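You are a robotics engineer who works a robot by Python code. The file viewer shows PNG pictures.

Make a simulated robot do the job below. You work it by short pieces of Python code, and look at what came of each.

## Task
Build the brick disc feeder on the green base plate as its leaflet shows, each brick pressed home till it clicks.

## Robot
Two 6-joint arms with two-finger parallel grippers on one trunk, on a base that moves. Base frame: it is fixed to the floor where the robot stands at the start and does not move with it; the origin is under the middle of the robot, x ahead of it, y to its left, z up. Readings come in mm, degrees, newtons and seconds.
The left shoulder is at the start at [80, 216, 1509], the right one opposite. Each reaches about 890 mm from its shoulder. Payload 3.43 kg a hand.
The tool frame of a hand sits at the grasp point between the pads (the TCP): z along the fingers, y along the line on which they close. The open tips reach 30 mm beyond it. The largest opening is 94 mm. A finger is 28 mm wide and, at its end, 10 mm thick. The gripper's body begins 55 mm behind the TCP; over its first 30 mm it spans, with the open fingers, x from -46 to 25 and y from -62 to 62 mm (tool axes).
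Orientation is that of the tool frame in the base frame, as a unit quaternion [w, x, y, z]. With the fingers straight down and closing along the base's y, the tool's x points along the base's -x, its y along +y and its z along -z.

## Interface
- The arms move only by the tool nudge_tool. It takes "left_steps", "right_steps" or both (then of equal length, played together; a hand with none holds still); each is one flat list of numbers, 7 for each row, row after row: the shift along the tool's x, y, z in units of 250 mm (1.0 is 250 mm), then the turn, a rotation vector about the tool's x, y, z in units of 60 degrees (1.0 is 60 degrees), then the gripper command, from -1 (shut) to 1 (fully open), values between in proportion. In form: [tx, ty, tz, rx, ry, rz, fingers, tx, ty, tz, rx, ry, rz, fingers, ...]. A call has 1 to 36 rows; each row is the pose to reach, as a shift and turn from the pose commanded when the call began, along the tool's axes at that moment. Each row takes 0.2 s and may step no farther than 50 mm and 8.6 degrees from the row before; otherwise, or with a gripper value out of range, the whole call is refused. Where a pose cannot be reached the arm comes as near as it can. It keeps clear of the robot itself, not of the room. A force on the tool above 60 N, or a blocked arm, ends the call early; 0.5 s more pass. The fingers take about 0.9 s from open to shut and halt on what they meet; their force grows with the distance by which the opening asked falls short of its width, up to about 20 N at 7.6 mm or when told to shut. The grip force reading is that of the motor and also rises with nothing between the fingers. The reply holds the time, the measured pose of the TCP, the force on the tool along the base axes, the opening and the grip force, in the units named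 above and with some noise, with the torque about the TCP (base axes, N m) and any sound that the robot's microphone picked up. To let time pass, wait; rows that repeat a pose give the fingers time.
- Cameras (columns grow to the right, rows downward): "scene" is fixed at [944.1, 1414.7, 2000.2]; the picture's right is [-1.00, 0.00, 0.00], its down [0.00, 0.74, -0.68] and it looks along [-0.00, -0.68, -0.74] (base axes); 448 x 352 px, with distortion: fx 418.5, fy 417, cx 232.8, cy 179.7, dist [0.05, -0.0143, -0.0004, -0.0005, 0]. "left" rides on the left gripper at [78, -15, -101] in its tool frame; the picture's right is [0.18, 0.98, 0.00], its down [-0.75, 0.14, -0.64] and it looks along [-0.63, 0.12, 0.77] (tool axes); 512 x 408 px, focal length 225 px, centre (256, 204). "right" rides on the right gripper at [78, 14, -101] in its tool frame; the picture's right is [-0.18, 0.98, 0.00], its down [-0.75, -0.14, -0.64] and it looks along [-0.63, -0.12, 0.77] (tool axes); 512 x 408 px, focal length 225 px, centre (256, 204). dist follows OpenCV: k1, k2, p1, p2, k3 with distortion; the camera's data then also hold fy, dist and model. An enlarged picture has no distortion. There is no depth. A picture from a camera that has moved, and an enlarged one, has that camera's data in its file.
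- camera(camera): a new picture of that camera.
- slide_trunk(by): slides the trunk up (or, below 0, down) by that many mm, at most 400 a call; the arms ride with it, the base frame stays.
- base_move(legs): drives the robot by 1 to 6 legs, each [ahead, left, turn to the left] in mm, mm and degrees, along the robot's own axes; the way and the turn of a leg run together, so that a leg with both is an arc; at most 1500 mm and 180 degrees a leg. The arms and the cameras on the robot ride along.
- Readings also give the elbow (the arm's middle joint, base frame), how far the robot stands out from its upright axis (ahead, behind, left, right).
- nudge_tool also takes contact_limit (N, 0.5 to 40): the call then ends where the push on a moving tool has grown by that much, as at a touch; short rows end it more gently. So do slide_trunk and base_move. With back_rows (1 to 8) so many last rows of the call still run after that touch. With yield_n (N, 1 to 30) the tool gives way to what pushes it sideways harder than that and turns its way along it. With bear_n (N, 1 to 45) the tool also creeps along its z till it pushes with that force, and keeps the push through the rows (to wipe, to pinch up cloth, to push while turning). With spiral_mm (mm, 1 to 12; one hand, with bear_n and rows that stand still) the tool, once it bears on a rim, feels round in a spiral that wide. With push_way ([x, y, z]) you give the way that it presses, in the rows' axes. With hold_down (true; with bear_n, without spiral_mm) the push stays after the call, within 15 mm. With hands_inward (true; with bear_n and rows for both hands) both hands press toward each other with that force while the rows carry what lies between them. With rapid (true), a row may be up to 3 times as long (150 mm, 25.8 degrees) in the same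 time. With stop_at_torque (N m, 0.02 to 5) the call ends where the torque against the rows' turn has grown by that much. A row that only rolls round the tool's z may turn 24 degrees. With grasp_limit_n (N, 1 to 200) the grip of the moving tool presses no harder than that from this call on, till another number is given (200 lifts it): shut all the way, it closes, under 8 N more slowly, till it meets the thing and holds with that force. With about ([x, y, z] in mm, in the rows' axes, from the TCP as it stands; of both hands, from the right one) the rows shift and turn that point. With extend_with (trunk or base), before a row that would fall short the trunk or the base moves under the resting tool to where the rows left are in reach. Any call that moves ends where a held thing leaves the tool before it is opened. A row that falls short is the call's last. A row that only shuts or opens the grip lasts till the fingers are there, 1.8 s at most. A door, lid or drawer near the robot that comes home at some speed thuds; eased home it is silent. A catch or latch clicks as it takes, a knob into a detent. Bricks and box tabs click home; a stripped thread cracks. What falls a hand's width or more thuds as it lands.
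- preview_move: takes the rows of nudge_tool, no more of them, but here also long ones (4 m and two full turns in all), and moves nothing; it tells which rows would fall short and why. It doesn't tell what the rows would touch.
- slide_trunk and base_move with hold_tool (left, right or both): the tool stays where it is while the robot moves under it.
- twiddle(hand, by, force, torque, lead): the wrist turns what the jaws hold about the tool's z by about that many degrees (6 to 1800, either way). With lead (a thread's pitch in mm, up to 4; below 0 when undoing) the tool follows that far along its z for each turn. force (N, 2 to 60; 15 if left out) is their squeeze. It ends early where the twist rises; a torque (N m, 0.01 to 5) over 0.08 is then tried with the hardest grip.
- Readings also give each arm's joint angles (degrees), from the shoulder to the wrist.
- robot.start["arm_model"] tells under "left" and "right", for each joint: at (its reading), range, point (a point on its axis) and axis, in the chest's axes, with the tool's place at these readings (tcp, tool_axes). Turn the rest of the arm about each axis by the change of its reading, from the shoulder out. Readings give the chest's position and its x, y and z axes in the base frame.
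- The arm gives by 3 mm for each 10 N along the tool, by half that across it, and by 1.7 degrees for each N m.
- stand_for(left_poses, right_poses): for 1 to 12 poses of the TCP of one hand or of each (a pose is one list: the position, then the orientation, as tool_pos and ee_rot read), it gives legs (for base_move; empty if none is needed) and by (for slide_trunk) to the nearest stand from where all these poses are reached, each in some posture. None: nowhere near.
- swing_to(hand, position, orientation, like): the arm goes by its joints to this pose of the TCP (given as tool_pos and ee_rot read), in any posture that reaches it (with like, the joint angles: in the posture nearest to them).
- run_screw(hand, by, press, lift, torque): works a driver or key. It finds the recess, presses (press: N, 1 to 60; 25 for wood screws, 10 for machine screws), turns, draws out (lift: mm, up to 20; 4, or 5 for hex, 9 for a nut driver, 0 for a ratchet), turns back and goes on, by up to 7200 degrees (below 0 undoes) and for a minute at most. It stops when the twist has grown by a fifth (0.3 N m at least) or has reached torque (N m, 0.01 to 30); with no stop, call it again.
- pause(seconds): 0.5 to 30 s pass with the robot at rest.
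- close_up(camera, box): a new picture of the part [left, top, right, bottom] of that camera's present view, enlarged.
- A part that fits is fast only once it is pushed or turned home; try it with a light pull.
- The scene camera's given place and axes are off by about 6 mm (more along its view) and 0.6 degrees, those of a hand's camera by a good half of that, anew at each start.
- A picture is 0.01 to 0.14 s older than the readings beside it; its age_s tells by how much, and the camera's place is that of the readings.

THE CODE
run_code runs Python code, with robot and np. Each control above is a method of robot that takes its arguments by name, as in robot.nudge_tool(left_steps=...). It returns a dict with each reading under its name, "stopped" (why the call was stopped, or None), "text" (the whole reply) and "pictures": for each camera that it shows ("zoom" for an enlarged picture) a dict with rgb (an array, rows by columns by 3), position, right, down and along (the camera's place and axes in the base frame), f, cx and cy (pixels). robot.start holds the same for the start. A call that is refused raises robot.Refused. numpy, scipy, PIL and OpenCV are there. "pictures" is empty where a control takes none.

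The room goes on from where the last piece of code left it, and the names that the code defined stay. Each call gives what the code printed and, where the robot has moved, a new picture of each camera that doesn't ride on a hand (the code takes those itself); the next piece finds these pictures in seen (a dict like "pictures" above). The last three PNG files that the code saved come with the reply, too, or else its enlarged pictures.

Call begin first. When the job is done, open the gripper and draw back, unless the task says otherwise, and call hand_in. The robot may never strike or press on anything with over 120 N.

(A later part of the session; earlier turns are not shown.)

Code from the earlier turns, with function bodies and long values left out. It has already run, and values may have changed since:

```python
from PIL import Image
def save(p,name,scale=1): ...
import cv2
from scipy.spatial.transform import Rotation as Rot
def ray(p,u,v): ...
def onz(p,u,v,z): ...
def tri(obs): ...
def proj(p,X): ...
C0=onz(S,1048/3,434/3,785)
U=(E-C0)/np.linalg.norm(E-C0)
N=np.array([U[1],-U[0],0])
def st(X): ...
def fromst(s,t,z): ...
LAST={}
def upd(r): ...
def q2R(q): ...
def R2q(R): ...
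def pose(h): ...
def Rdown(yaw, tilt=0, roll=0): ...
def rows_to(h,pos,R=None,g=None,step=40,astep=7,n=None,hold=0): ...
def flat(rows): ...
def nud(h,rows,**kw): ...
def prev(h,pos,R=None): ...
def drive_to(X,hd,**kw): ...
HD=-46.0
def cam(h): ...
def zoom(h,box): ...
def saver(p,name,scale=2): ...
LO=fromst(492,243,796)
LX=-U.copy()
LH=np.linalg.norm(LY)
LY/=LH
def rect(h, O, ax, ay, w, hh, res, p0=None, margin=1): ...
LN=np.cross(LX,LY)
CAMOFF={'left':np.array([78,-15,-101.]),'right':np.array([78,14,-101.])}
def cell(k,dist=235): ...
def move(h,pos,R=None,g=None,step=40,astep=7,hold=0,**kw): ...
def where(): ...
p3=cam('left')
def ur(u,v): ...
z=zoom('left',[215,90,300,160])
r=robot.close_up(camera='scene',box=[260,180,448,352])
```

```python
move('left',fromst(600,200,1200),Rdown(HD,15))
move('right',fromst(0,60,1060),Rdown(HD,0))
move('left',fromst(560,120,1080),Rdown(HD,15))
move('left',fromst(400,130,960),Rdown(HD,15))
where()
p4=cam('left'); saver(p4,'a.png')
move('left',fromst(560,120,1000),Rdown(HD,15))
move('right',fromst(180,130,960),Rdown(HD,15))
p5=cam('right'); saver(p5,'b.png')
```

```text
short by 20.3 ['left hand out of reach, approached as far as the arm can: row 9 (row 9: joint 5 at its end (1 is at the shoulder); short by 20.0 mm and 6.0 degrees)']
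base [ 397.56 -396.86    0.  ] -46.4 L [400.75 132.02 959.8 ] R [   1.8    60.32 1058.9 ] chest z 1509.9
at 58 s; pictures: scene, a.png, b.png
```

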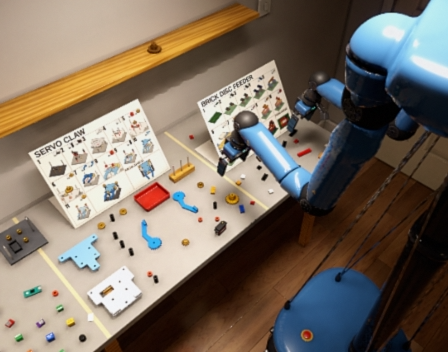

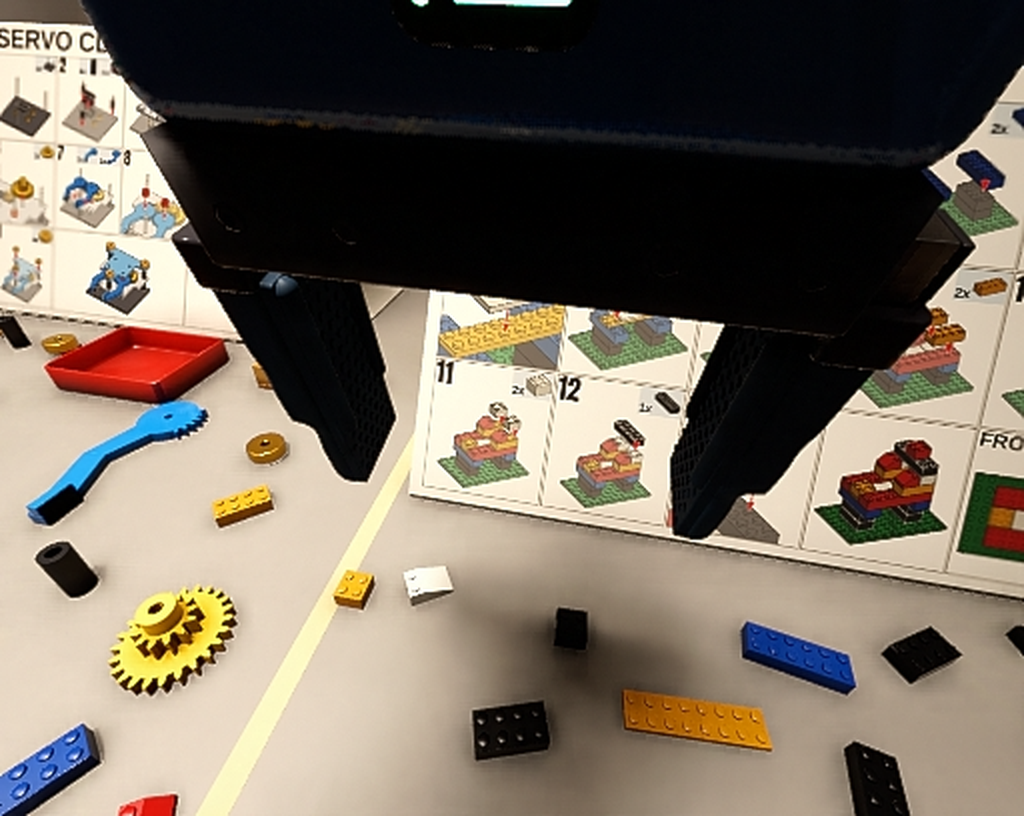

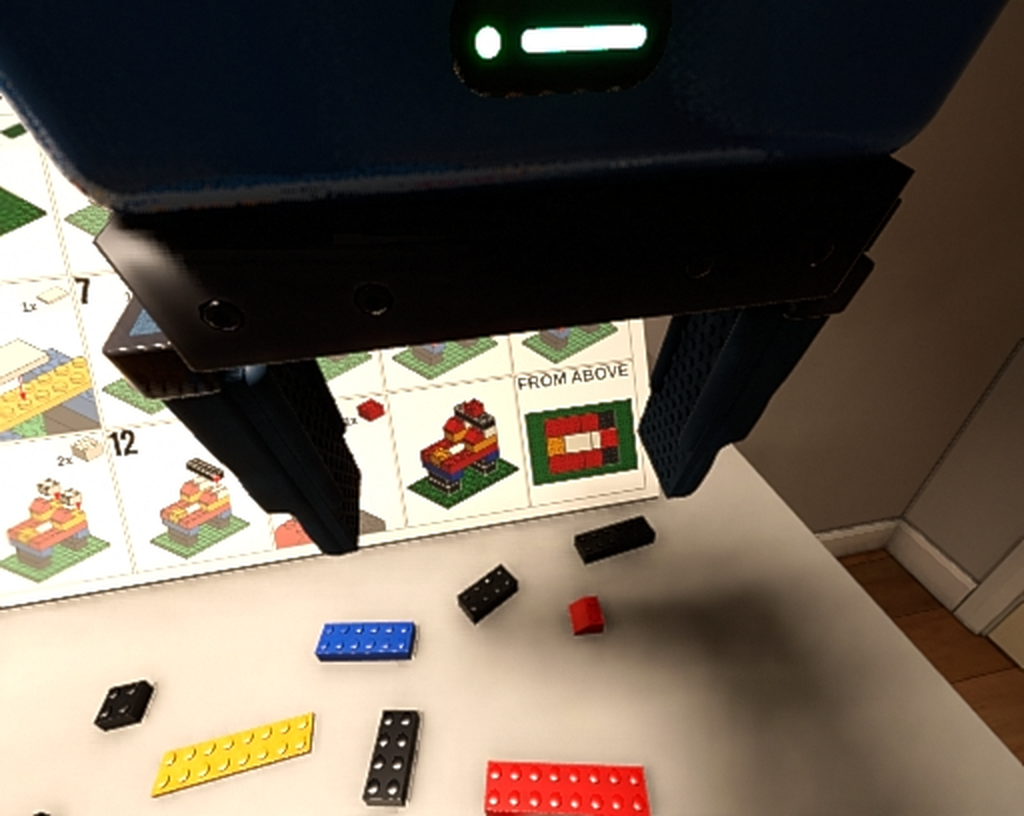

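```python
for i in range(5):
    r=upd(robot.pause(seconds=0.5)); p=cam('right')
    print(r['right_tool_pos'],r['right_ee_rot'],r['right_force'],p['position'],list(p['along']),list(p['right']))
print(r['text'])
print(robot.camera(camera='right').keys())
```

```text
[664.3, 126.9, 959.8] [0.124, 0.388, 0.912, -0.05] [0.9, 0.9, 0.0] [ 602.8  210.5 1037.8] [np.float64(0.48), np.float64(-0.663), np.float64(-0.5744)] [np.float64(0.8305), np.float64(0.5542), np.float64(0.0544)]
[664.0, 126.8, 959.9] [0.123, 0.388, 0.912, -0.05] [0.3, -0.6, -0.3] [ 602.5  210.4 1037.8] [np.float64(0.48), np.float64(-0.6629), np.float64(-0.5746)] [np.float64(0.8305), np.float64(0.5542), np.float64(0.0545)]
[664.1, 126.8, 959.9] [0.123, 0.388, 0.912, -0.05] [-0.1, -0.6, -0.3] [ 602.6  210.4 1037.8] [np.float64(0.48), np.float64(-0.6629), np.float64(-0.5746)] [np.float64(0.8305), np.float64(0.5543), np.float64(0.0544)]
[664.1, 126.8, 959.9] [0.123, 0.388, 0.912, -0.05] [0.6, -0.1, 0.8] [ 602.6  210.4 1037.8] [np.float64(0.48), np.float64(-0.6629), np.float64(-0.5746)] [np.float64(0.8305), np.float64(0.5543), np.float64(0.0543)]
[664.1, 126.8, 959.9] [0.123, 0.388, 0.912, -0.05] [-0.7, -0.9, 1.0] [ 602.6  210.4 1037.8] [np.float64(0.48), np.float64(-0.6629), np.float64(-0.5746)] [np.float64(0.8305), np.float64(0.5543), np.float64(0.0544)]
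time_s: 60.9
left_tool_pos: [930.9, 400.8, 999.8]
left_ee_rot: [0.122, 0.386, 0.913, -0.051]
left_force: [0.5, -0.6, 0.5]
left_mean force: [0.19, -0.11, -0.34]
left_wrist_torque: [0.02, 0.02, -0.02]
left_finger_gap: 93.9
left_grasp_force: 0.0
left_joint angles: [-7.7, 4.7, 0.0, 100.3, -2.3, -90.0, 7.9]
left_elbow: [708.8, 694.8, 1153.7]
right_tool_pos: [664.1, 126.8, 959.9]
right_ee_rot: [0.123, 0.388, 0.912, -0.05]
right_force: [-0.7, -0.9, 1.0]
right_mean force: [0.02, 0.08, -0.1]
right_wrist_torque: [-0.03, 0.0, 0.02]
right_finger_gap: 93.8
right_grasp_force: 0.2
right_joint angles: [0.3, 5.8, 0.0, 91.8, 0.5, -82.3, -0.6]
right_elbow: [404.2, 398.6, 1155.1]
trunk travel left (down, up): [-841.0, -1.0]
robot x, y, heading: [454.3, 658.1, -46.4]
stands out: [556.0, 397.0, 367.0, 355.0]
chest position: [456.8, 657.9, 1509.3]
chest axes: [[0.6897, -0.7241, -0.0002], [0.7241, 0.6897, 0.0], [0.0001, -0.0001, 1.0]]
dict_keys(['stopped', 'text', 'taken', 'pictures'])
at 61 s; pictures: scene
```

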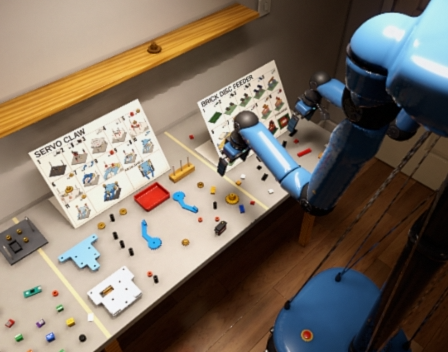

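```python
from scipy.optimize import least_squares
AM=robot.start['arm_model']; JI=[0,1,3,4,5,6]
def fk(h,q):
    m=AM[h]; Rm=np.eye(3); t=np.zeros(3); pts=[]
    for j in range(7):
        pt=np.array(m['point'][j]); pts.append(Rm@pt+t)
        if j==2: continue
        ax=np.array(m['axis'][j]); ax/=np.linalg.norm(ax)
        Rj=Rot.from_rotvec(ax*np.radians(q[j]-m['at'][j])).as_matrix()
        t=Rm@(pt-Rj@pt)+t; Rm=Rm@Rj
    return Rm@np.array(m['tcp'])+t, Rm@np.array(m['tool_axes']).T, np.array(pts)
def chest(): return np.array(LAST['chest position']),np.array(LAST['chest axes']).T
def chest_at(s,t,hd,z): return fromst(s,t,z),Rot.from_euler('z',hd,degrees=True).as_matrix()
def ik(h,pos,R,q0=None,ch=None):
    c,Rc=ch if ch is not None else chest()
    q0=np.array(LAST[h+'_joint angles'] if q0 is None else q0,float)
    pl=Rc.T@(pos-c); Rl=Rc.T@R
    rg=np.array(AM[h]['range'])[JI]
    def f(x):
        q=q0.copy(); q[JI]=x; p,Rr,_=fk(h,q)
        return np.r_[p-pl,200*Rot.from_matrix(Rr@Rl.T).as_rotvec()]
    s=least_squares(f,np.clip(q0[JI],rg[:,0]+.1,rg[:,1]-.1),bounds=(rg[:,0],rg[:,1]))
    q=q0.copy(); q[JI]=s.x; pts=fk(h,q)[2]@Rc.T+c
    return q,np.linalg.norm(s.fun),pts
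for h in('left','right'):
    c,Rc=chest(); p,R_,pts=fk(h,LAST[h+'_joint angles']); print(Rc@p+c,pose(h)[0],Rc@pts[3]+c,LAST[h+'_elbow'])
ZT=795
def sts(P): P=np.atleast_2d(P); return np.c_[(P-C0)@U,(P-C0)@N,P[:,2]]
def d_rect(P,O,a,b,la,lb):
    D=P-O; x=np.clip(D@a,0,la); y=np.clip(D@b,0,lb); return np.linalg.norm(D-x[:,None]*a-y[:,None]*b,axis=1)
def d_box(P,lo,hi): return np.linalg.norm(np.maximum(0,np.maximum(np.array(lo)-P,P-np.array(hi))),axis=1)
def obst(P):
    Q=sts(P); b=np.array([0,0.46,0.888]); a=np.array([1.,0,0])
    return dict(leaf=d_rect(Q,np.array([58,234,795.]),a,b,430,303),
      strut=d_box(Q,[200,330,795],[400,430,900]),
      leaf2=d_rect(Q,np.array([625,405,795.]),a,b,440,303),
      pins=d_box(Q,[530,300,795],[665,385,880]),
      shelf=d_box(Q,[35,470,1185],[1700,620,1235]),wall=610-Q[:,1],table=d_box(Q,[-20,-10,740],[2600,600,ZT]))
def hand_spheres(h,pos,R,gap=94):
    L=[]
    for sy in(-1,1):
        for z in(22,5,-15,-40):
            for x in(-7,7): L.append((x,sy*(gap/2+7),z,8))
    for x in(-31,10):
        for y in(-47,-15,15,47): L.append((x,y,-70,16))
    for y in (-30,0,30):
        for x in(-20,10): L.append((x,y,-105,32))
    L+= [(85,0,-110,32),(50,0,-125,30),(0,0,-150,45),(0,0,-205,55)]
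    L=np.array(L,float); return L[:,:3]@R.T+pos,L[:,3]
def clear(h,pos,R,q0=None,ch=None,gap=94):
    q,e,pts=ik(h,pos,R,q0,ch)
    P,rad=hand_spheres(h,pos,R,gap)
    k=np.linspace(0,1,10)[:,None]
    A=np.r_[pts[1]*(1-k)+pts[3]*k,pts[3]*(1-k)+pts[5]*k]
    oh=obst(P); oa=obst(A)
    return dict(err=round(e,1),q=q.round(0),hand={n:round(float((v-rad).min())) for n,v in oh.items()},arm={n:round(float((v-55).min())) for n,v in oa.items()})
print(clear('right',*pose('right')))
```

```text
[930.28 400.64 999.95] [930.9 400.8 999.8] [ 706.93  694.92 1151.37] [708.8, 694.8, 1153.7]
[663.64 127.25 960.31] [664.1 126.8 959.9] [ 406.    398.09 1152.63] [404.2, 398.6, 1155.1]
{'err': np.float64(0.0), 'q': array([  0.,   6.,   0.,  92.,   0., -82.,  -1.]), 'hand': {'leaf': 139, 'strut': 183, 'leaf2': 484, 'pins': 332, 'shelf': 335, 'wall': 451, 'table': 134}, 'arm': {'leaf': 251, 'strut': 306, 'leaf2': 584, 'pins': 445, 'shelf': 339, 'wall': 478, 'table': 307}}
at 61 s; pictures: none, as the robot has not moved
```

```python
def Rz(a): return Rot.from_euler('z',a,degrees=True).as_matrix()
def settle(h,t=0.6):
    return upd(robot.pause(seconds=t))
def safe_move(h,pos,R,g=None,mh=25,ma=30,mt=None,**kw):
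    p0,R0=pose(h); rv=Rot.from_matrix(R0.T@R).as_rotvec(); q=None
    n=int(max(2,np.linalg.norm(pos-p0)/40,np.degrees(np.linalg.norm(rv))/15))
    for k in np.linspace(0,1,n+1)[1:]:
        c=clear(h,p0+(pos-p0)*k,R0@Rot.from_rotvec(rv*k).as_matrix(),q0=q); q=c['q']
        tb=c['hand'].pop('table')
        if c['err']>2 or min(c['hand'].values())<mh or min(c['arm'].values())<ma or tb<(mh if mt is None else mt):
            print('unsafe at',round(k,2),c,tb); return None
    return move(h,pos,R,g,**kw)
CAL={'left':[],'right':[]}
def calviews(h,x0,lst):
    O=LO+LY*LH+LX*x0-LY*170; w=170; hh=120; c=O+LX*w/2-LY*hh/2
    for (yaw,tilt,roll,dist,dy) in lst:
        R=Rdown(HD+yaw,tilt)@Rz(roll)
        d=R@np.array([-0.27,dy,0.96]); d/=np.linalg.norm(d)
        tcp=c-d*dist-R@CAMOFF[h]
        if safe_move(h,tcp,R,mh=30) is None: continue
        settle(h,0.8)
        p0=cam(h); im,z=rect(h,O,LX,-LY,w,hh,4,p0=p0)
        CAL[h].append(dict(z=z,im=im,O=O,pose=pose(h),p0={k:v for k,v in p0.items() if k!='rgb'}))
calviews('right',170,[(0,45,0,250,0),(0,45,45,250,0),(0,45,90,250,0),(0,45,-10,290,0),(0,45,-45,250,0),(0,45,-90,250,0),(0,40,-20,240,0.1),(30,40,0,250,0),(-25,40,0,270,0),(0,15,0,260,0),(0,60,0,270,-0.1),(25,30,40,250,0)])
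print(len(CAL['right']))
ims=[c['im'] for c in CAL['right']]
while len(ims)%3: ims.append(ims[0]*0)
Image.fromarray(np.vstack([np.hstack(ims[i:i+3]) for i in range(0,len(ims),3)])).resize((1020,240*len(ims)//3)).save('a.png')
```

```text
12
at 94 s; pictures: scene, a.png
```

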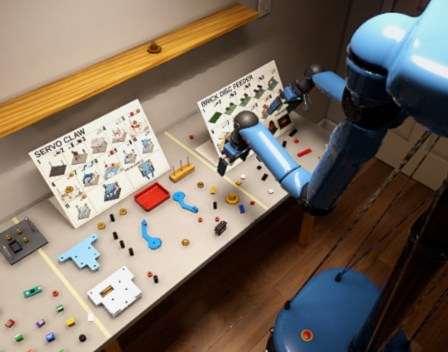

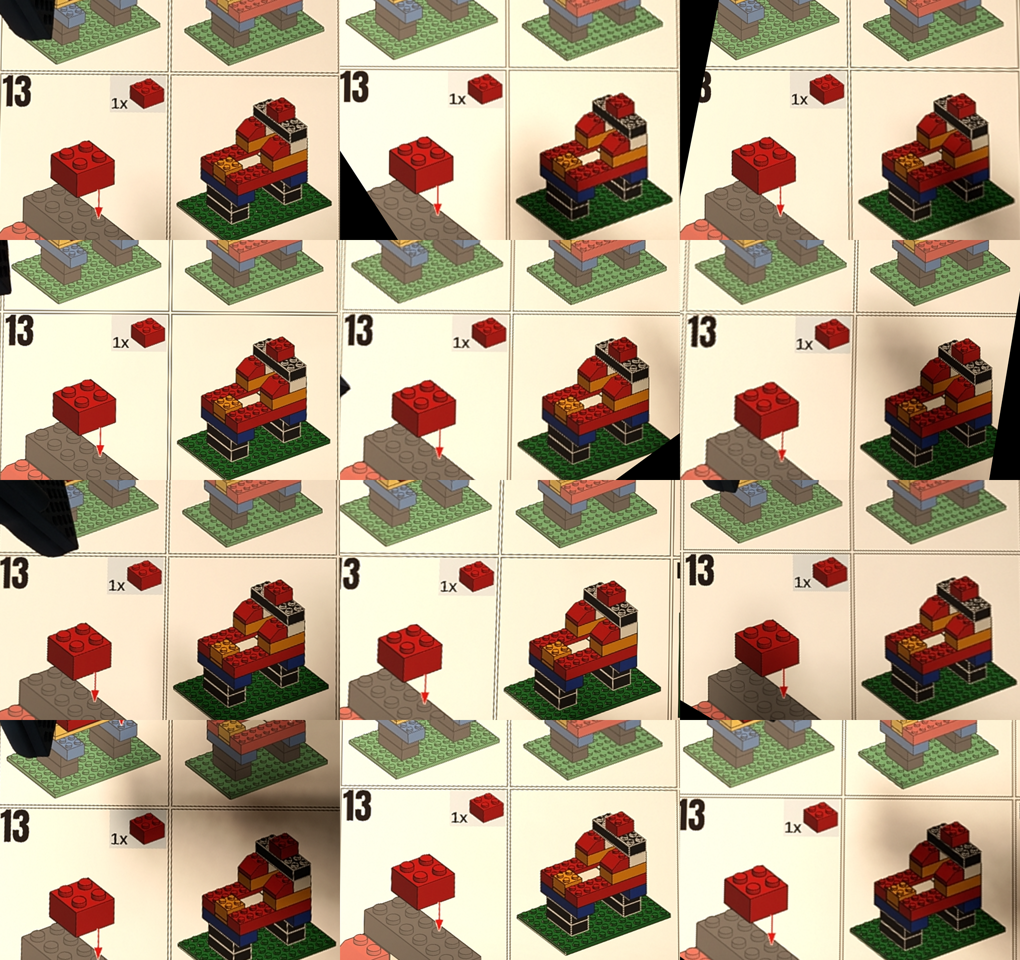

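```python
move('right',fromst(20,60,1030),Rdown(HD,10))
calviews('left',60,[(0,45,0,250,0),(0,45,45,250,0),(0,45,90,250,0),(0,45,-10,290,0),(0,45,-45,250,0),(0,45,-90,250,0),(0,40,-20,240,0.1),(25,40,0,250,0),(-30,40,0,270,0),(0,15,0,260,0),(0,60,0,270,-0.1),(-25,30,-40,250,0)])
move('left',fromst(560,100,1030),Rdown(HD,10))
def nrm(im):
    g=cv2.cvtColor(im,cv2.COLOR_RGB2GRAY).astype(np.float32); g=cv2.GaussianBlur(g,(0,0),1.2)
    m=cv2.GaussianBlur(g,(0,0),8); s=np.sqrt(cv2.GaussianBlur((g-m)**2,(0,0),10))+6
    return np.clip(128+45*(g-m)/s,0,255).astype(np.uint8)
def camR(p):
    M=np.array([p['right'],p['down'],p['along']],float).T; u,_,v=np.linalg.svd(M); return u@v
def calib(h):
    V=CAL[h]; ref=nrm(V[3]['im']); sift=cv2.SIFT_create(); k0,d0=sift.detectAndCompute(ref,None)
    pts=cv2.goodFeaturesToTrack(ref,90,0.08,18).reshape(-1,2); pts=pts[(pts>25).all(1)&(pts[:,0]<655)&(pts[:,1]<455)]
    obs=[]
    for vi,v in enumerate(V):
        g=nrm(v['im']); k1,d1=sift.detectAndCompute(g,None)
        m=[a for a,b in cv2.BFMatcher().knnMatch(d0,d1,k=2) if a.distance<0.7*b.distance]
        H,_=cv2.findHomography(np.float32([k0[a.queryIdx].pt for a in m]),np.float32([k1[a.trainIdx].pt for a in m]),cv2.RANSAC,1.5)
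        gw=cv2.warpPerspective(g,H,ref.shape[::-1],flags=cv2.INTER_LINEAR|cv2.WARP_INVERSE_MAP)
        q,s,e=cv2.calcOpticalFlowPyrLK(ref,gw,pts,None,winSize=(25,25),maxLevel=0)
        ok=(s[:,0]==1)&(np.linalg.norm(q-pts,axis=1)<1.0)&(e[:,0]<12)
        q=cv2.perspectiveTransform(q[None],H)[0]
        uv=proj(v['z'],v['O']+q[:,:1]/4*LX-q[:,1:]/4*LY)+0.5
        for i in np.where(ok)[0]: obs.append((vi,i,*uv[i]))
    obs=np.array(obs); vi=obs[:,0].astype(int); pi=obs[:,1].astype(int)
    Rs=np.array([camR(v['z']) for v in V]); Ps=np.array([v['z']['position'] for v in V]); K=np.array([[v['z']['f'],v['z']['cx'],v['z']['cy']] for v in V])
    O=V[0]['O']
    def f(x):
        dR=Rot.from_rotvec(x[:3]/1000).as_matrix(); dt=x[3:6]
        ab=x[9:].reshape(-1,2)
        X=O+ab[:,:1]*LX-ab[:,1:]*LY+(x[6]+x[7]*ab[:,:1]/100+x[8]*ab[:,1:]/100)*LN
        Y=np.einsum('nij,ni->nj',Rs[vi],X[pi]-Ps[vi]); Y=(Y-dt)@dR
        return (K[vi,:1]*Y[:,:2]/Y[:,2:]+K[vi,1:]-obs[:,2:]).ravel()
    s=least_squares(f,np.r_[np.zeros(9),(pts/4).ravel()],loss='soft_l1',f_scale=0.5)
    res=s.fun.reshape(-1,2)
    print(h,len(obs),'x',s.x[:9],'rms',np.sqrt((res**2).mean()),'f',K[:,0])
    print(np.array([res[vi==k].mean(0) for k in range(len(V))]).T)
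    return Rot.from_rotvec(s.x[:3]/1000).as_matrix(),s.x[3:6]
HE={h:calib(h) for h in('right','left')}
```

```text
right 830 x [  8.84  10.31 -21.52  -1.56   9.99  -5.03   9.6    0.32   4.83] rms 1.4466786591161718 f [551.7 473.2 527.3 712.5 485.7 481.9 538.8 577.4 522.2 656.  608.9 466.4]
[[ 0.91 -1.    2.4   0.86  1.06 -0.23 -1.99 -0.41 -4.22  1.92 -0.73 -0.17]
 [ 1.06  0.08 -0.    0.07 -1.41  0.51  0.2  -0.46 -0.98  0.53  0.26 -2.09]]
left 797 x [  5.71  15.22 -15.17   1.21  -1.83   4.74   7.22  -0.3    4.55] rms 1.2684037785316473 f [553.7 485.4 487.5 557.8 472.7 527.3 473.2 510.8 622.5 638.9 584.1 466.9]
[[-0.73 -0.66 -1.2  -0.35  0.11  0.3   1.01  0.3   1.06 -0.51  1.68 -0.35]
 [ 1.71  0.45 -2.57 -0.51  0.44 -4.44 -0.05  0.44 -0.    0.    0.18 -0.4 ]]
at 130 s; pictures: scene, 210_zoom.png, 214_zoom.png, 218_zoom.png
```

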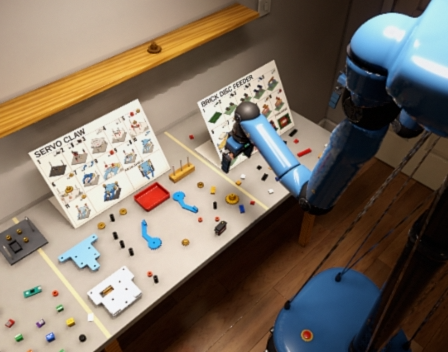

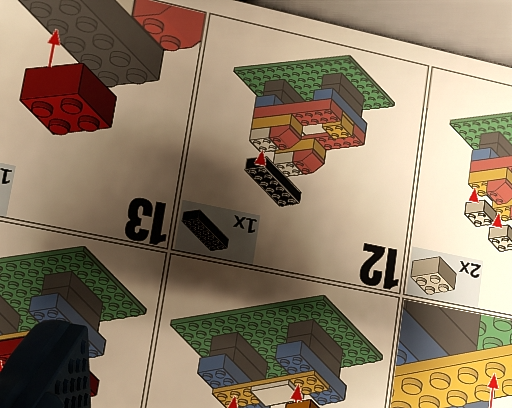

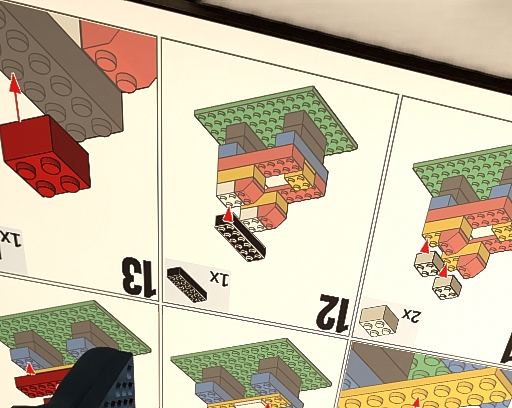

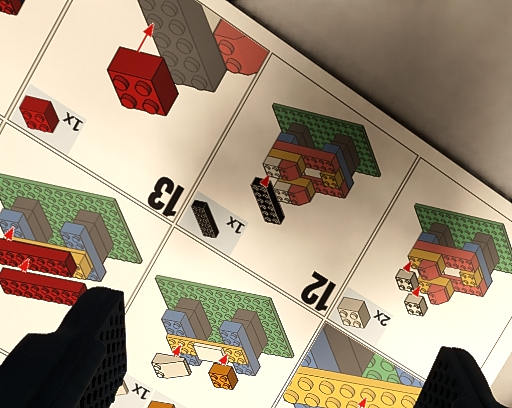

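```python
def getobs(h):
    V=CAL[h]; ref=nrm(V[3]['im']); sift=cv2.SIFT_create(); k0,d0=sift.detectAndCompute(ref,None)
    pts=cv2.goodFeaturesToTrack(ref,60,0.08,22).reshape(-1,2); pts=pts[(pts>25).all(1)&(pts[:,0]<655)&(pts[:,1]<455)]
    obs=[]
    for vi,v in enumerate(V):
        g=nrm(v['im']); k1,d1=sift.detectAndCompute(g,None)
        m=[a for a,b in cv2.BFMatcher().knnMatch(d0,d1,k=2) if a.distance<0.7*b.distance]
        H,_=cv2.findHomography(np.float32([k0[a.queryIdx].pt for a in m]),np.float32([k1[a.trainIdx].pt for a in m]),cv2.RANSAC,1.5)
        gw=cv2.warpPerspective(g,H,ref.shape[::-1],flags=cv2.INTER_LINEAR|cv2.WARP_INVERSE_MAP)
        q,s,e=cv2.calcOpticalFlowPyrLK(ref,gw,pts,None,winSize=(25,25),maxLevel=0)
        ok=(s[:,0]==1)&(np.linalg.norm(q-pts,axis=1)<1.0)&(e[:,0]<12)
        q=cv2.perspectiveTransform(q[None],H)[0]
        uv=proj(v['z'],v['O']+q[:,:1]/4*LX-q[:,1:]/4*LY)+0.5
        for i in np.where(ok)[0]: obs.append((vi,i,*uv[i]))
    return np.array(obs),pts
OB={h:getobs(h) for h in CAL}
def calib2(h,wt=0.3,wr=0.2,fs=False):
    V=CAL[h]; obs,pts=OB[h]; vi=obs[:,0].astype(int); pi=obs[:,1].astype(int); n=len(V)
    Rs=np.array([camR(v['z']) for v in V]); Ps=np.array([v['z']['position'] for v in V]); K=np.array([[v['z']['f'],v['z']['cx'],v['z']['cy']] for v in V])
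    O=V[0]['O']
    def f(x):
        dR=Rot.from_rotvec(x[:3]/1000).as_matrix(); dt=x[3:6]; e=x[10:10+6*n].reshape(n,6)
        ab=x[10+6*n:].reshape(-1,2)
        X=O+ab[:,:1]*LX-ab[:,1:]*LY+(x[6]+x[7]*ab[:,:1]/100+x[8]*ab[:,1:]/100)*LN
        Re=Rot.from_rotvec(e[:,3:]/1000).as_matrix()@Rs
        Y=np.einsum('nij,ni->nj',Re[vi],X[pi]-Ps[vi]-e[vi,:3]); Y=(Y-dt)@dR
        return np.r_[(K[vi,:1]*(1+x[9]/100)*Y[:,:2]/Y[:,2:]+K[vi,1:]-obs[:,2:]).ravel(),(e[:,:3]*wt).ravel(),(e[:,3:]*wr).ravel(),x[9]*(0.01 if fs else 100)]
    s=least_squares(f,np.r_[np.zeros(10+6*n),(pts/4).ravel()])
    res=s.fun[:2*len(obs)]
    print(h,'x',s.x[:10],'rms',np.sqrt((res**2).mean())); print(s.x[10:10+6*n].reshape(n,6).T)
    return s.x
for h in CAL: calib2(h,0.15,0.05); calib2(h,0.15,0.05,True)
```

```text
left x [ 0.01  3.28 -1.29  2.68 -2.41  2.83  7.48  0.15  4.52  0.  ] rms 0.03642276030434933
[[ 0.22  0.09 -0.06  0.05  0.   -0.58  0.11  0.08  0.15 -0.34  0.25  0.02]
 [-0.54 -0.75  0.69 -0.33  0.47 -0.71  0.44  0.06  0.17 -0.1   0.48  0.11]
 [ 0.21 -0.43 -0.54 -0.48  0.49 -0.29 -0.21  0.21  0.26  0.5   0.47 -0.2 ]
 [-2.24 -0.44  0.51 -0.1   1.89  0.16 -0.04 -0.13  0.35  1.09  0.22 -1.35]
 [ 0.2   0.46  1.21 -0.39 -0.92 -0.22  0.66 -0.26  0.12 -0.   -1.18  0.74]
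 [ 1.18 -0.9   1.33  0.68 -1.22 -1.97 -0.47  1.39  0.01 -0.57  1.22 -0.32]]
left x [ 0.    3.29 -1.33  2.69 -2.43  2.83  7.49  0.15  4.51  0.02] rms 0.03639721056883625
[[ 0.22  0.11 -0.06  0.04  0.01 -0.57  0.11  0.08  0.15 -0.35  0.25  0.01]
 [-0.54 -0.75  0.68 -0.33  0.47 -0.69  0.43  0.05  0.17 -0.09  0.48  0.12]
 [ 0.2  -0.42 -0.54 -0.48  0.5  -0.29 -0.21  0.22  0.26  0.5   0.47 -0.2 ]
 [-2.26 -0.43  0.55 -0.1   1.91  0.1  -0.03 -0.11  0.35  1.08  0.24 -1.36]
 [ 0.17  0.49  1.21 -0.41 -0.89 -0.22  0.64 -0.25  0.12 -0.01 -1.18  0.73]
 [ 1.2  -0.96  1.32  0.7  -1.2  -2.02 -0.43  1.45 -0.04 -0.55  1.2  -0.31]]
right x [ 5.51  1.33 -4.48 -0.58  3.96  4.17  8.2   0.31  4.55 -0.  ] rms 0.04414357947828849
[[ 0.75  0.47  0.59 -0.45 -0.05  0.53 -0.45  0.05 -1.06  1.29 -0.51 -1.16]
 [ 0.45 -1.06 -0.31  1.12  0.21  0.13  0.58 -0.54 -0.45 -0.28 -0.66  0.8 ]
 [ 0.55 -1.32  0.38  0.87 -0.62  0.18  0.23 -0.4  -0.92  0.17  0.22  0.66]
 [ 0.03 -0.09  0.3   0.8  -0.29  0.   -0.03 -0.89 -0.06  0.27 -0.02  1.01]
 [ 1.02 -0.37 -1.09  0.43 -0.1  -0.8   0.49 -0.53  0.82 -0.4  -0.2  -0.98]
 [-1.   -0.23 -0.79  0.48  1.09  0.76  0.44  0.71 -0.79 -0.54 -1.05  1.23]]
right x [ 5.51  1.33 -4.48 -0.58  3.97  4.17  8.2   0.31  4.55 -0.  ] rms 0.04414199155324046
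[[ 0.75  0.47  0.59 -0.45 -0.04  0.53 -0.45  0.05 -1.06  1.29 -0.51 -1.16]
 [ 0.45 -1.06 -0.31  1.12  0.22  0.13  0.58 -0.54 -0.45 -0.28 -0.66  0.8 ]
 [ 0.55 -1.32  0.38  0.87 -0.63  0.18  0.23 -0.4  -0.92  0.17  0.22  0.66]
 [ 0.04 -0.1   0.29  0.81 -0.29  0.   -0.03 -0.89 -0.07  0.27 -0.02  1.01]
 [ 1.02 -0.38 -1.08  0.43 -0.1  -0.81  0.5  -0.53  0.81 -0.4  -0.2  -0.98]
 [-1.   -0.23 -0.79  0.48  1.08  0.76  0.44  0.7  -0.78 -0.53 -1.05  1.24]]
at 130 s; pictures: none, as the robot has not moved
```

```python
HE={'left':(Rot.from_rotvec(np.array([0.01,3.28,-1.29])/1000).as_matrix(),np.array([2.68,-2.41,2.83])),
    'right':(Rot.from_rotvec(np.array([5.51,1.33,-4.48])/1000).as_matrix(),np.array([-0.58,3.96,4.17]))}
NOM={}
for h in CAL:
    Rs=[v['pose'][1].T@camR(v['z']) for v in CAL[h]]; ts=[v['pose'][1].T@(v['z']['position']-v['pose'][0]) for v in CAL[h]]
    NOM[h]=(Rot.from_matrix(Rs).mean().as_matrix(),np.mean(ts,0)); print(h,np.round(NOM[h][0],4).tolist(),NOM[h][1],np.std(ts,0), 'true',NOM[h][1]+NOM[h][0]@HE[h][1])
def fix(p,h):
    q=dict(p); Rn=camR(p); Rt=Rn@HE[h][0]
    q['position']=np.array(p['position'])+Rn@HE[h][1]; q['right'],q['down'],q['along']=Rt.T
    q['cx']=p['cx']-0.5; q['cy']=p['cy']-0.5
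    q['toolR']=Rn@NOM[h][0].T; q['toolp']=np.array(p['position'])-q['toolR']@NOM[h][1]; q['h']=h
    return q
def cam(h):
    p=robot.camera(camera=h)['pictures'][h]; return fix(p,h) if h!='scene' else p
def zoom(h,box):
    p=robot.close_up(camera=h,box=[float(b) for b in box])['pictures']['zoom']; return fix(p,h) if h!='scene' else p
def zoom_at(h,X,size=86,p0=None):
    if p0 is None: p0=cam(h)
    u,v=proj(p0,X); w=size; hh=size*408/512
    u=np.clip(u,w/2,512-w/2); v=np.clip(v,hh/2,408-hh/2)
    return zoom(h,[u-w/2,v-hh/2,u+w/2,v+hh/2])
def gcmd(w): return float(np.clip(w/94*2-1,-1,1))
def grip(h,g,**kw): return nud(h,[[0,0,0,0,0,0,g]],**kw)
r=grip('right',-1); print(r['right_finger_gap'],r['right_grasp_force'])
r=grip('left',gcmd(16)); print(r['left_finger_gap'],r['left_grasp_force'])
safe_move('left',fromst(480,100,930),Rdown(HD-90,0))
safe_move('right',fromst(200,100,930),Rdown(HD,0))
settle('right')
p0=cam('right'); z=zoom_at('right',p0['toolp']+p0['toolR']@[0,0,15],120); saver(z,'a.png')
p0=cam('left'); z=zoom_at('left',p0['toolp']+p0['toolR']@[0,0,15],120); saver(z,'b.png')
saver(p0,'c.png')
```

```text
left [[0.1839, -0.7534, -0.6314], [0.983, 0.1412, 0.1177], [0.0005, -0.6423, 0.7665]] [  77.75  -14.37 -101.89] [0.46 0.93 0.74] true [ 78.27 -11.74 -98.18]
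right [[-0.1843, -0.7537, -0.6309], [0.9829, -0.1416, -0.1179], [-0.0005, -0.6418, 0.7669]] [  78.74   14.53 -100.82] [0.45 1.14 1.02] true [  73.23   12.9  -100.16]
0.0 16.0
16.0 0.0
at 138 s; pictures: scene, a.png, b.png, c.png
```

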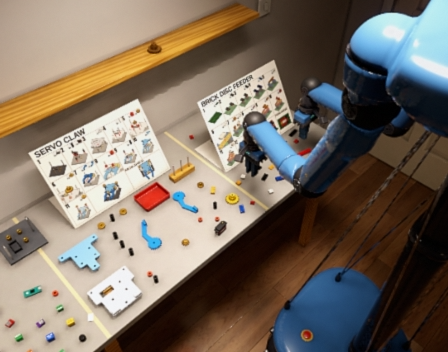

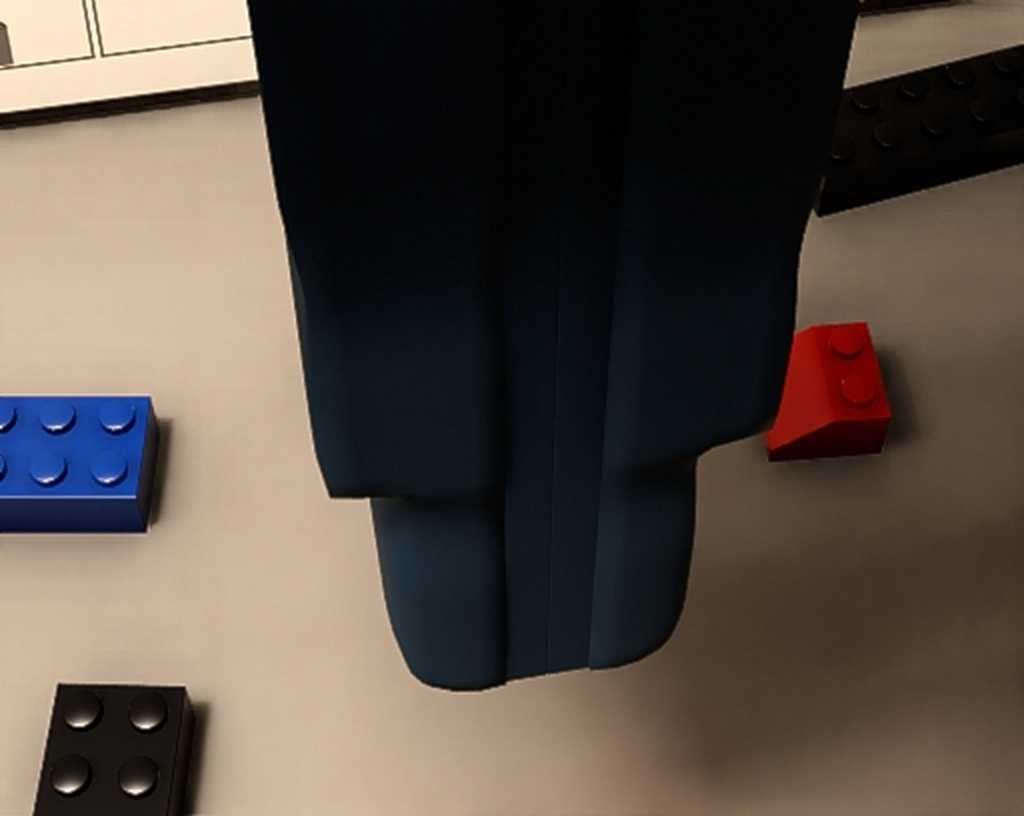

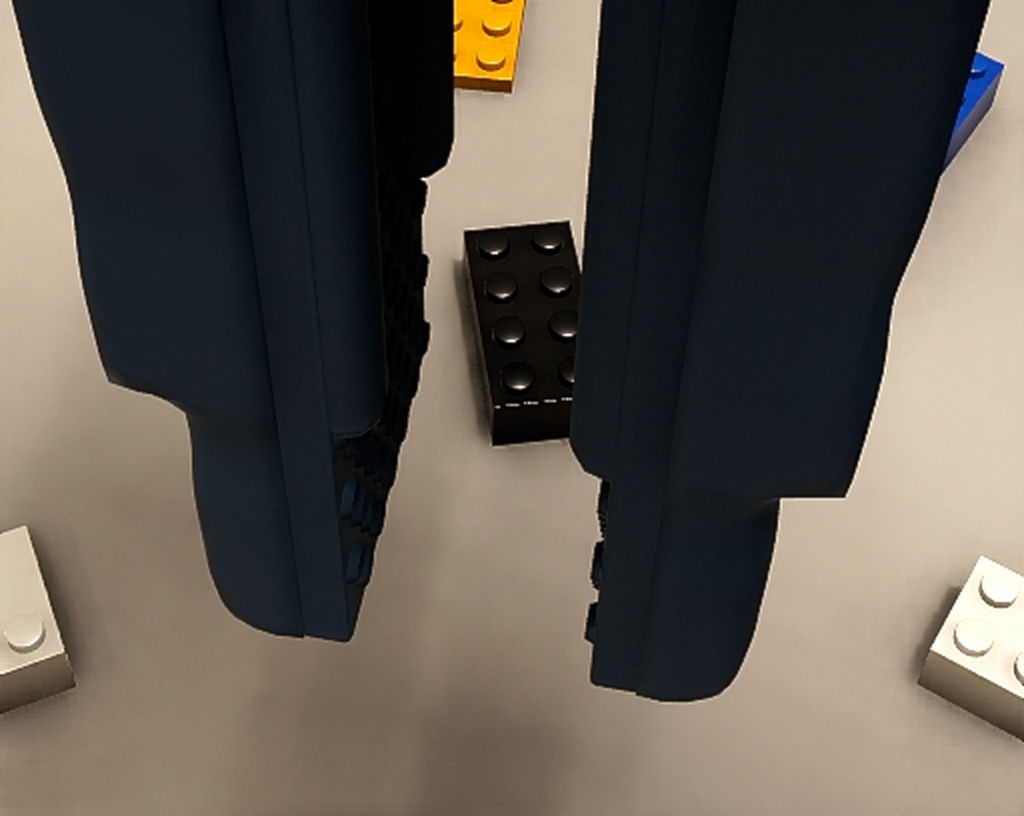

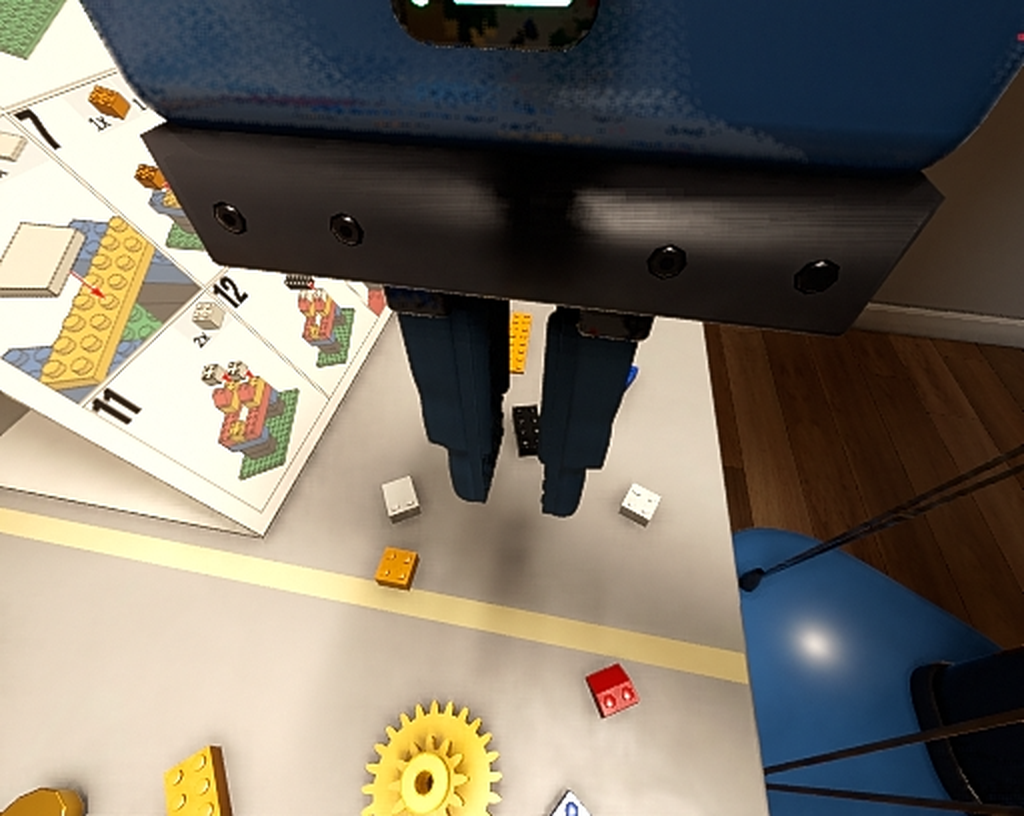

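```python
for h in CAL:
    D=np.array([v['z']['position']-v['pose'][0]-v['pose'][1]@NOM[h][1] for v in CAL[h]]); print(h); print(D.T)
    print(np.array([v['z']['position']-v['p0']['position'] for v in CAL[h]]).T)
    print(np.array([1000*Rot.from_matrix(camR(v['z'])@NOM[h][0].T@v['pose'][1].T).as_rotvec() for v in CAL[h]]).T)
move('right',fromst(150,80,950),Rdown(HD+20,0)); print(LAST['time_s'],LAST['right_tool_pos'],LAST['chest position'],robot.camera(camera='right')['pictures']['right']['position'])
for i in range(6):
    settle('right',0.5); print(LAST['time_s'],LAST['right_tool_pos'],LAST['chest position'],LAST['right_joint angles'],robot.camera(camera='right')['pictures']['right']['position'])
print(fromst(150,80,950))
```

```text
left
[[-0.51  0.08 -0.24 -0.52  0.83  0.22 -0.18  0.65  1.27 -0.81 -0.7   0.58]
 [-0.2   0.48 -0.37  0.66 -0.86  0.08 -0.6  -0.31  0.46  0.13 -2.25  0.6 ]
 [-0.64  1.03  1.94 -0.02 -0.26  0.08  0.64  0.24 -0.61  0.02 -0.92 -0.02]]
[[0. 0. 0. 0. 0. 0. 0. 0. 0. 0. 0. 0.]
 [0. 0. 0. 0. 0. 0. 0. 0. 0. 0. 0. 0.]
 [0. 0. 0. 0. 0. 0. 0. 0. 0. 0. 0. 0.]]
[[-0.09  2.32 -1.26 -0.74 -1.16 -0.77 -0.66 -1.25 -0.86 -0.19  1.99  0.26]
 [-2.73 -0.51 -1.75  0.95  1.08 -0.14 -1.27  0.4  -0.37  0.73  1.36 -1.72]
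 [-0.88  2.17  0.24 -1.22 -0.22  3.07  0.63 -1.86 -0.03 -0.15  0.92 -0.3 ]]
right
[[-0.13 -0.17 -0.9   0.19 -0.02 -0.93  0.77  0.07  2.05 -1.84 -0.02  1.1 ]
 [-0.6   0.82  0.82 -1.04 -0.76  0.76 -0.85  0.17  1.12 -0.42  0.45 -0.06]
 [-0.44  1.01 -0.83 -0.51  1.25 -1.09 -1.66 -0.03  2.02  0.62 -0.51 -0.74]]
[[0. 0. 0. 0. 0. 0. 0. 0. 0. 0. 0. 0.]
 [0. 0. 0. 0. 0. 0. 0. 0. 0. 0. 0. 0.]
 [0. 0. 0. 0. 0. 0. 0. 0. 0. 0. 0. 0.]]
[[-2.49  0.94  0.08 -0.29  0.97 -0.59 -0.09 -0.17 -0.37  0.02  0.69 -0.67]
 [-0.59  0.25  0.34  0.56 -0.46 -0.14 -2.98  1.48 -1.3   1.75 -0.36  0.14]
 [-0.76  0.22  0.99  1.62 -1.88 -1.75  0.54 -0.52  2.6   1.08  0.71 -1.5 ]]
139.1 [608.2, 143.2, 950.1] [455.1, 659.5, 1510.2] [ 544.4  189.6 1049.7]
139.6 [608.5, 143.0, 950.1] [455.1, 659.3, 1510.2] [4.4, 6.8, 0.0, 90.0, 0.1, -97.0, -24.6] [ 544.9  189.6 1049.8]
140.1 [608.6, 143.0, 950.1] [455.3, 659.4, 1510.2] [4.4, 6.8, 0.0, 90.0, 0.1, -97.0, -24.6] [ 543.6  189.7 1050.6]
140.6 [608.6, 143.0, 950.1] [455.3, 659.4, 1510.2] [4.4, 6.8, 0.0, 90.0, 0.1, -97.0, -24.6] [ 543.6  189.8 1050.6]
141.1 [608.6, 143.0, 950.1] [455.2, 659.4, 1510.2] [4.4, 6.8, 0.0, 90.0, 0.1, -97.0, -24.6] [ 543.5  189.8 1050.6]
141.6 [608.6, 143.0, 950.1] [455.2, 659.4, 1510.2] [4.4, 6.8, 0.0, 90.0, 0.1, -97.0, -24.6] [ 543.5  189.8 1050.6]
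142.1 [608.6, 143.0, 950.1] [455.2, 659.4, 1510.2] [4.4, 6.8, 0.0, 90.0, 0.1, -97.0, -24.6] [ 543.5  189.8 1050.6]
[607.12 142.93 950.  ]
at 142 s; pictures: scene
```

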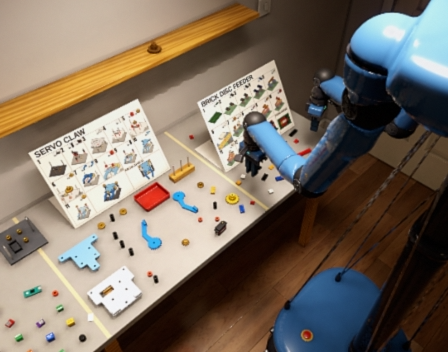

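```python
def calib3(h,wt=0.4,wr=0.08):
    V=CAL[h]; obs,pts=OB[h]; vi=obs[:,0].astype(int); pi=obs[:,1].astype(int); n=len(V)
    Rt=np.array([v['pose'][1] for v in V]); Pt=np.array([v['pose'][0] for v in V]); K=np.array([[v['z']['f'],v['z']['cx'],v['z']['cy']] for v in V])
    O=V[0]['O']
    def f(x):
        Rm=NOM[h][0]@Rot.from_rotvec(x[:3]/1000).as_matrix(); tm=x[3:6]; e=x[9:9+6*n].reshape(n,6)
        ab=x[9+6*n:].reshape(-1,2)
        X=O+ab[:,:1]*LX-ab[:,1:]*LY+(x[6]+x[7]*ab[:,:1]/100+x[8]*ab[:,1:]/100)*LN
        Re=Rot.from_rotvec(e[:,3:]/1000).as_matrix()@Rt
        Y=np.einsum('nij,ni->nj',Re[vi],X[pi]-Pt[vi]-e[vi,:3]); Y=(Y-tm)@Rm
        return np.r_[(K[vi,:1]*Y[:,:2]/Y[:,2:]+K[vi,1:]-obs[:,2:]).ravel(),(e[:,:3]*wt).ravel(),(e[:,3:]*wr).ravel()]
    x0=np.r_[np.zeros(9+6*n),(pts/4).ravel()]; x0[3:6]=NOM[h][1]
    s=least_squares(f,x0)
    res=s.fun[:2*len(obs)]; cov=np.linalg.pinv(s.jac.T@s.jac)*0.045**2
    print(h,'x',s.x[:9],'sd',np.sqrt(np.diag(cov))[:6],'rms',np.sqrt((res**2).mean())); print(s.x[9:9+6*n].reshape(n,6).T)
    return NOM[h][0]@Rot.from_rotvec(s.x[:3]/1000).as_matrix(),s.x[3:6]
MOUNT={h:calib3(h) for h in CAL}
```

```text
left x [   1.1     1.39    1.27   79.28  -11.33 -101.16    8.06    0.26    4.64] sd [0.27 0.44 0.52 0.15 0.08 0.52] rms 0.03777518874325053
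[[-0.18 -0.04 -0.58 -0.61  0.88 -0.1  -0.08  0.74  1.   -1.47 -0.09  0.52]
 [-0.7  -0.1   0.46  0.53 -0.14  0.09 -0.24 -0.05  0.63  0.03 -1.04  0.54]
 [-0.    0.06  0.97 -0.18  0.02 -0.45  0.33  0.23 -0.22  0.03 -0.48 -0.29]
 [-1.86  1.29 -0.55  0.26  0.88  0.63 -0.43 -1.36  0.42  1.88  1.6   0.37]
 [-1.51  0.57  1.11  1.56 -0.43  0.23 -0.57 -0.89  0.53  0.23  0.75 -0.93]
 [-0.34  0.22  0.33 -0.55 -1.01  1.36  0.06 -0.49  0.3  -0.33  0.75  0.09]]
right x [  5.78   1.61  -5.7   72.74  12.8  -99.6    9.05   0.33   4.6 ] sd [0.27 0.45 0.53 0.15 0.07 0.53] rms 0.04487602287667687
[[ 0.38  0.28 -0.2   0.06 -0.23 -0.45  0.48  0.15  0.91 -0.82 -0.54 -0.02]
 [-0.4  -0.28  0.35  0.13 -0.61  0.52 -0.03 -0.12  0.49 -0.38 -0.59  0.93]
 [ 0.41 -0.28 -0.24  0.19  0.64 -0.67 -1.08 -0.39  1.06  0.47 -0.08 -0.04]
 [-2.38  0.17  0.25  0.29  0.32  0.54  0.28 -0.63 -1.22  0.08  0.54  0.7 ]
 [ 0.4  -0.26 -0.01  1.11 -0.64  0.35 -1.62  1.46 -0.84  1.95 -0.43 -0.43]
 [-1.47 -0.19 -0.31  1.82 -0.99 -0.86  0.65  0.16  2.01  0.   -0.48 -0.28]]
at 142 s; pictures: none, as the robot has not moved
```

```python
def meanpose(h,p,tp=None):
    Rn=camR(p); R1=Rn@NOM[h][0].T; p1=np.array(p['position'])-R1@NOM[h][1]
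    p2,R2=pose(h) if tp is None else tp
    if np.linalg.norm(p1-p2)>4: return p1,R1
    return (p1+p2)/2,Rot.from_matrix([R1,R2]).mean().as_matrix()
for h in CAL:
    for v in CAL[h]:
        if 'pose0' not in v: v['pose0']=v['pose']; v['pose']=meanpose(h,v['z'],v['pose0'])
MOUNT={h:calib3(h,0.13,0.06) for h in CAL}
def fix(p,h):
    q=dict(p); tp,tR=meanpose(h,p); Rt=tR@MOUNT[h][0]
    q['position']=tp+tR@MOUNT[h][1]; q['right'],q['down'],q['along']=Rt.T
    q['cx']=p['cx']-0.5; q['cy']=p['cy']-0.5; q['toolR']=tR; q['toolp']=tp; q['h']=h; q['gap']=LAST[h+'_finger_gap']
    return q
def ortho(p,s0,s1,t0,t1,z,res=2):
    # picture as the robot sees it: s grows to the left, t upward
    cs=np.array([fromst(s1,t1,z),fromst(s0,t1,z),fromst(s0,t0,z),fromst(s1,t0,z)]); W=int((s1-s0)*res);H=int((t1-t0)*res)
    Hm=cv2.getPerspectiveTransform(np.float32([[0,0],[W,0],[W,H],[0,H]]),np.float32(proj(p,cs)))
    return cv2.warpPerspective(p['rgb'],Hm,(W,H),flags=cv2.INTER_CUBIC|cv2.WARP_INVERSE_MAP)
def gridim(im,s0,s1,t0,t1,res,step=50):
    im=im.copy()
    for s in range(int(np.ceil(s0/step))*step,int(s1),step):
        cv2.line(im,(int((s1-s)*res),0),(int((s1-s)*res),im.shape[0]),(0,200,255),1); cv2.putText(im,str(s),(int((s1-s)*res)+2,12),0,0.45,(255,0,255),1)
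    for t in range(int(np.ceil(t0/step))*step,int(t1),step):
        cv2.line(im,(0,int((t1-t)*res)),(im.shape[1],int((t1-t)*res)),(0,200,255),1); cv2.putText(im,str(t),(2,int((t1-t)*res)-2),0,0.45,(255,0,255),1)
    return im
grip('right',1); grip('left',1)
safe_move('left',fromst(560,170,1010),Rdown(HD,0)); 
safe_move('right',fromst(190,215,1000),Rdown(HD,-5)); settle('right')
pr=cam('right'); a=gridim(ortho(pr,-30,420,-20,260,803,2.4),-30,420,-20,260,2.4); Image.fromarray(a).save('a.png')
safe_move('right',fromst(30,100,1000),Rdown(HD,0))
safe_move('left',fromst(500,215,1000),Rdown(HD,-5)); settle('left')
pl=cam('left'); a=gridim(ortho(pl,270,720,-20,260,803,2.4),270,720,-20,260,2.4); Image.fromarray(a).save('b.png')
```

```text
left x [  0.39   2.29  -0.15  78.72 -11.54 -99.21   7.66   0.22   4.56] sd [0.35 0.66 0.77 0.45 0.17 1.56] rms 0.036463392163760856
[[ 0.04 -0.06 -0.33 -0.3   0.48 -0.34 -0.01  0.44  0.64 -0.92  0.08  0.28]
 [-0.6  -0.47  0.6   0.17  0.13 -0.39  0.1   0.06  0.4  -0.04 -0.27  0.29]
 [ 0.18 -0.16  0.18 -0.43  0.3  -0.38  0.03  0.26 -0.03  0.25  0.02 -0.23]
 [-2.02  0.43 -0.26 -0.44  1.46  0.19 -0.26 -0.74  0.26  1.42  0.94 -0.7 ]
 [-0.73  0.42  0.86  0.09 -0.29 -0.02  0.08 -0.36  0.36 -0.01 -0.18 -0.06]
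 [ 0.59 -0.23  0.92  0.1  -1.34 -0.39 -0.21  0.41 -0.07 -0.47  1.11 -0.33]]
right x [   5.71    1.35   -5.01   73.05   12.84 -100.16    8.54    0.33    4.58] sd [0.35 0.66 0.77 0.42 0.17 1.59] rms 0.044063585998760015
[[ 0.55  0.39  0.22 -0.19 -0.12  0.03 -0.    0.1  -0.08  0.23 -0.6  -0.52]
 [-0.03 -0.68  0.02  0.67 -0.18  0.36  0.25 -0.33  0.01 -0.37 -0.65  0.94]
 [ 0.46 -0.79  0.06  0.51  0.02 -0.24 -0.47 -0.36  0.08  0.35  0.07  0.31]
 [-1.01 -0.04  0.15  0.65  0.25  0.13  0.06 -0.75 -0.55  0.2   0.37  0.62]
 [ 1.05 -0.26 -0.48  0.91 -0.28 -0.34 -0.7   0.39  0.16  0.69 -0.32 -0.8 ]
 [-1.43 -0.31 -0.67  1.11  0.2  -0.11  0.61  0.45  0.53 -0.24 -0.5   0.31]]
at 153 s; pictures: scene, a.png, b.png
```

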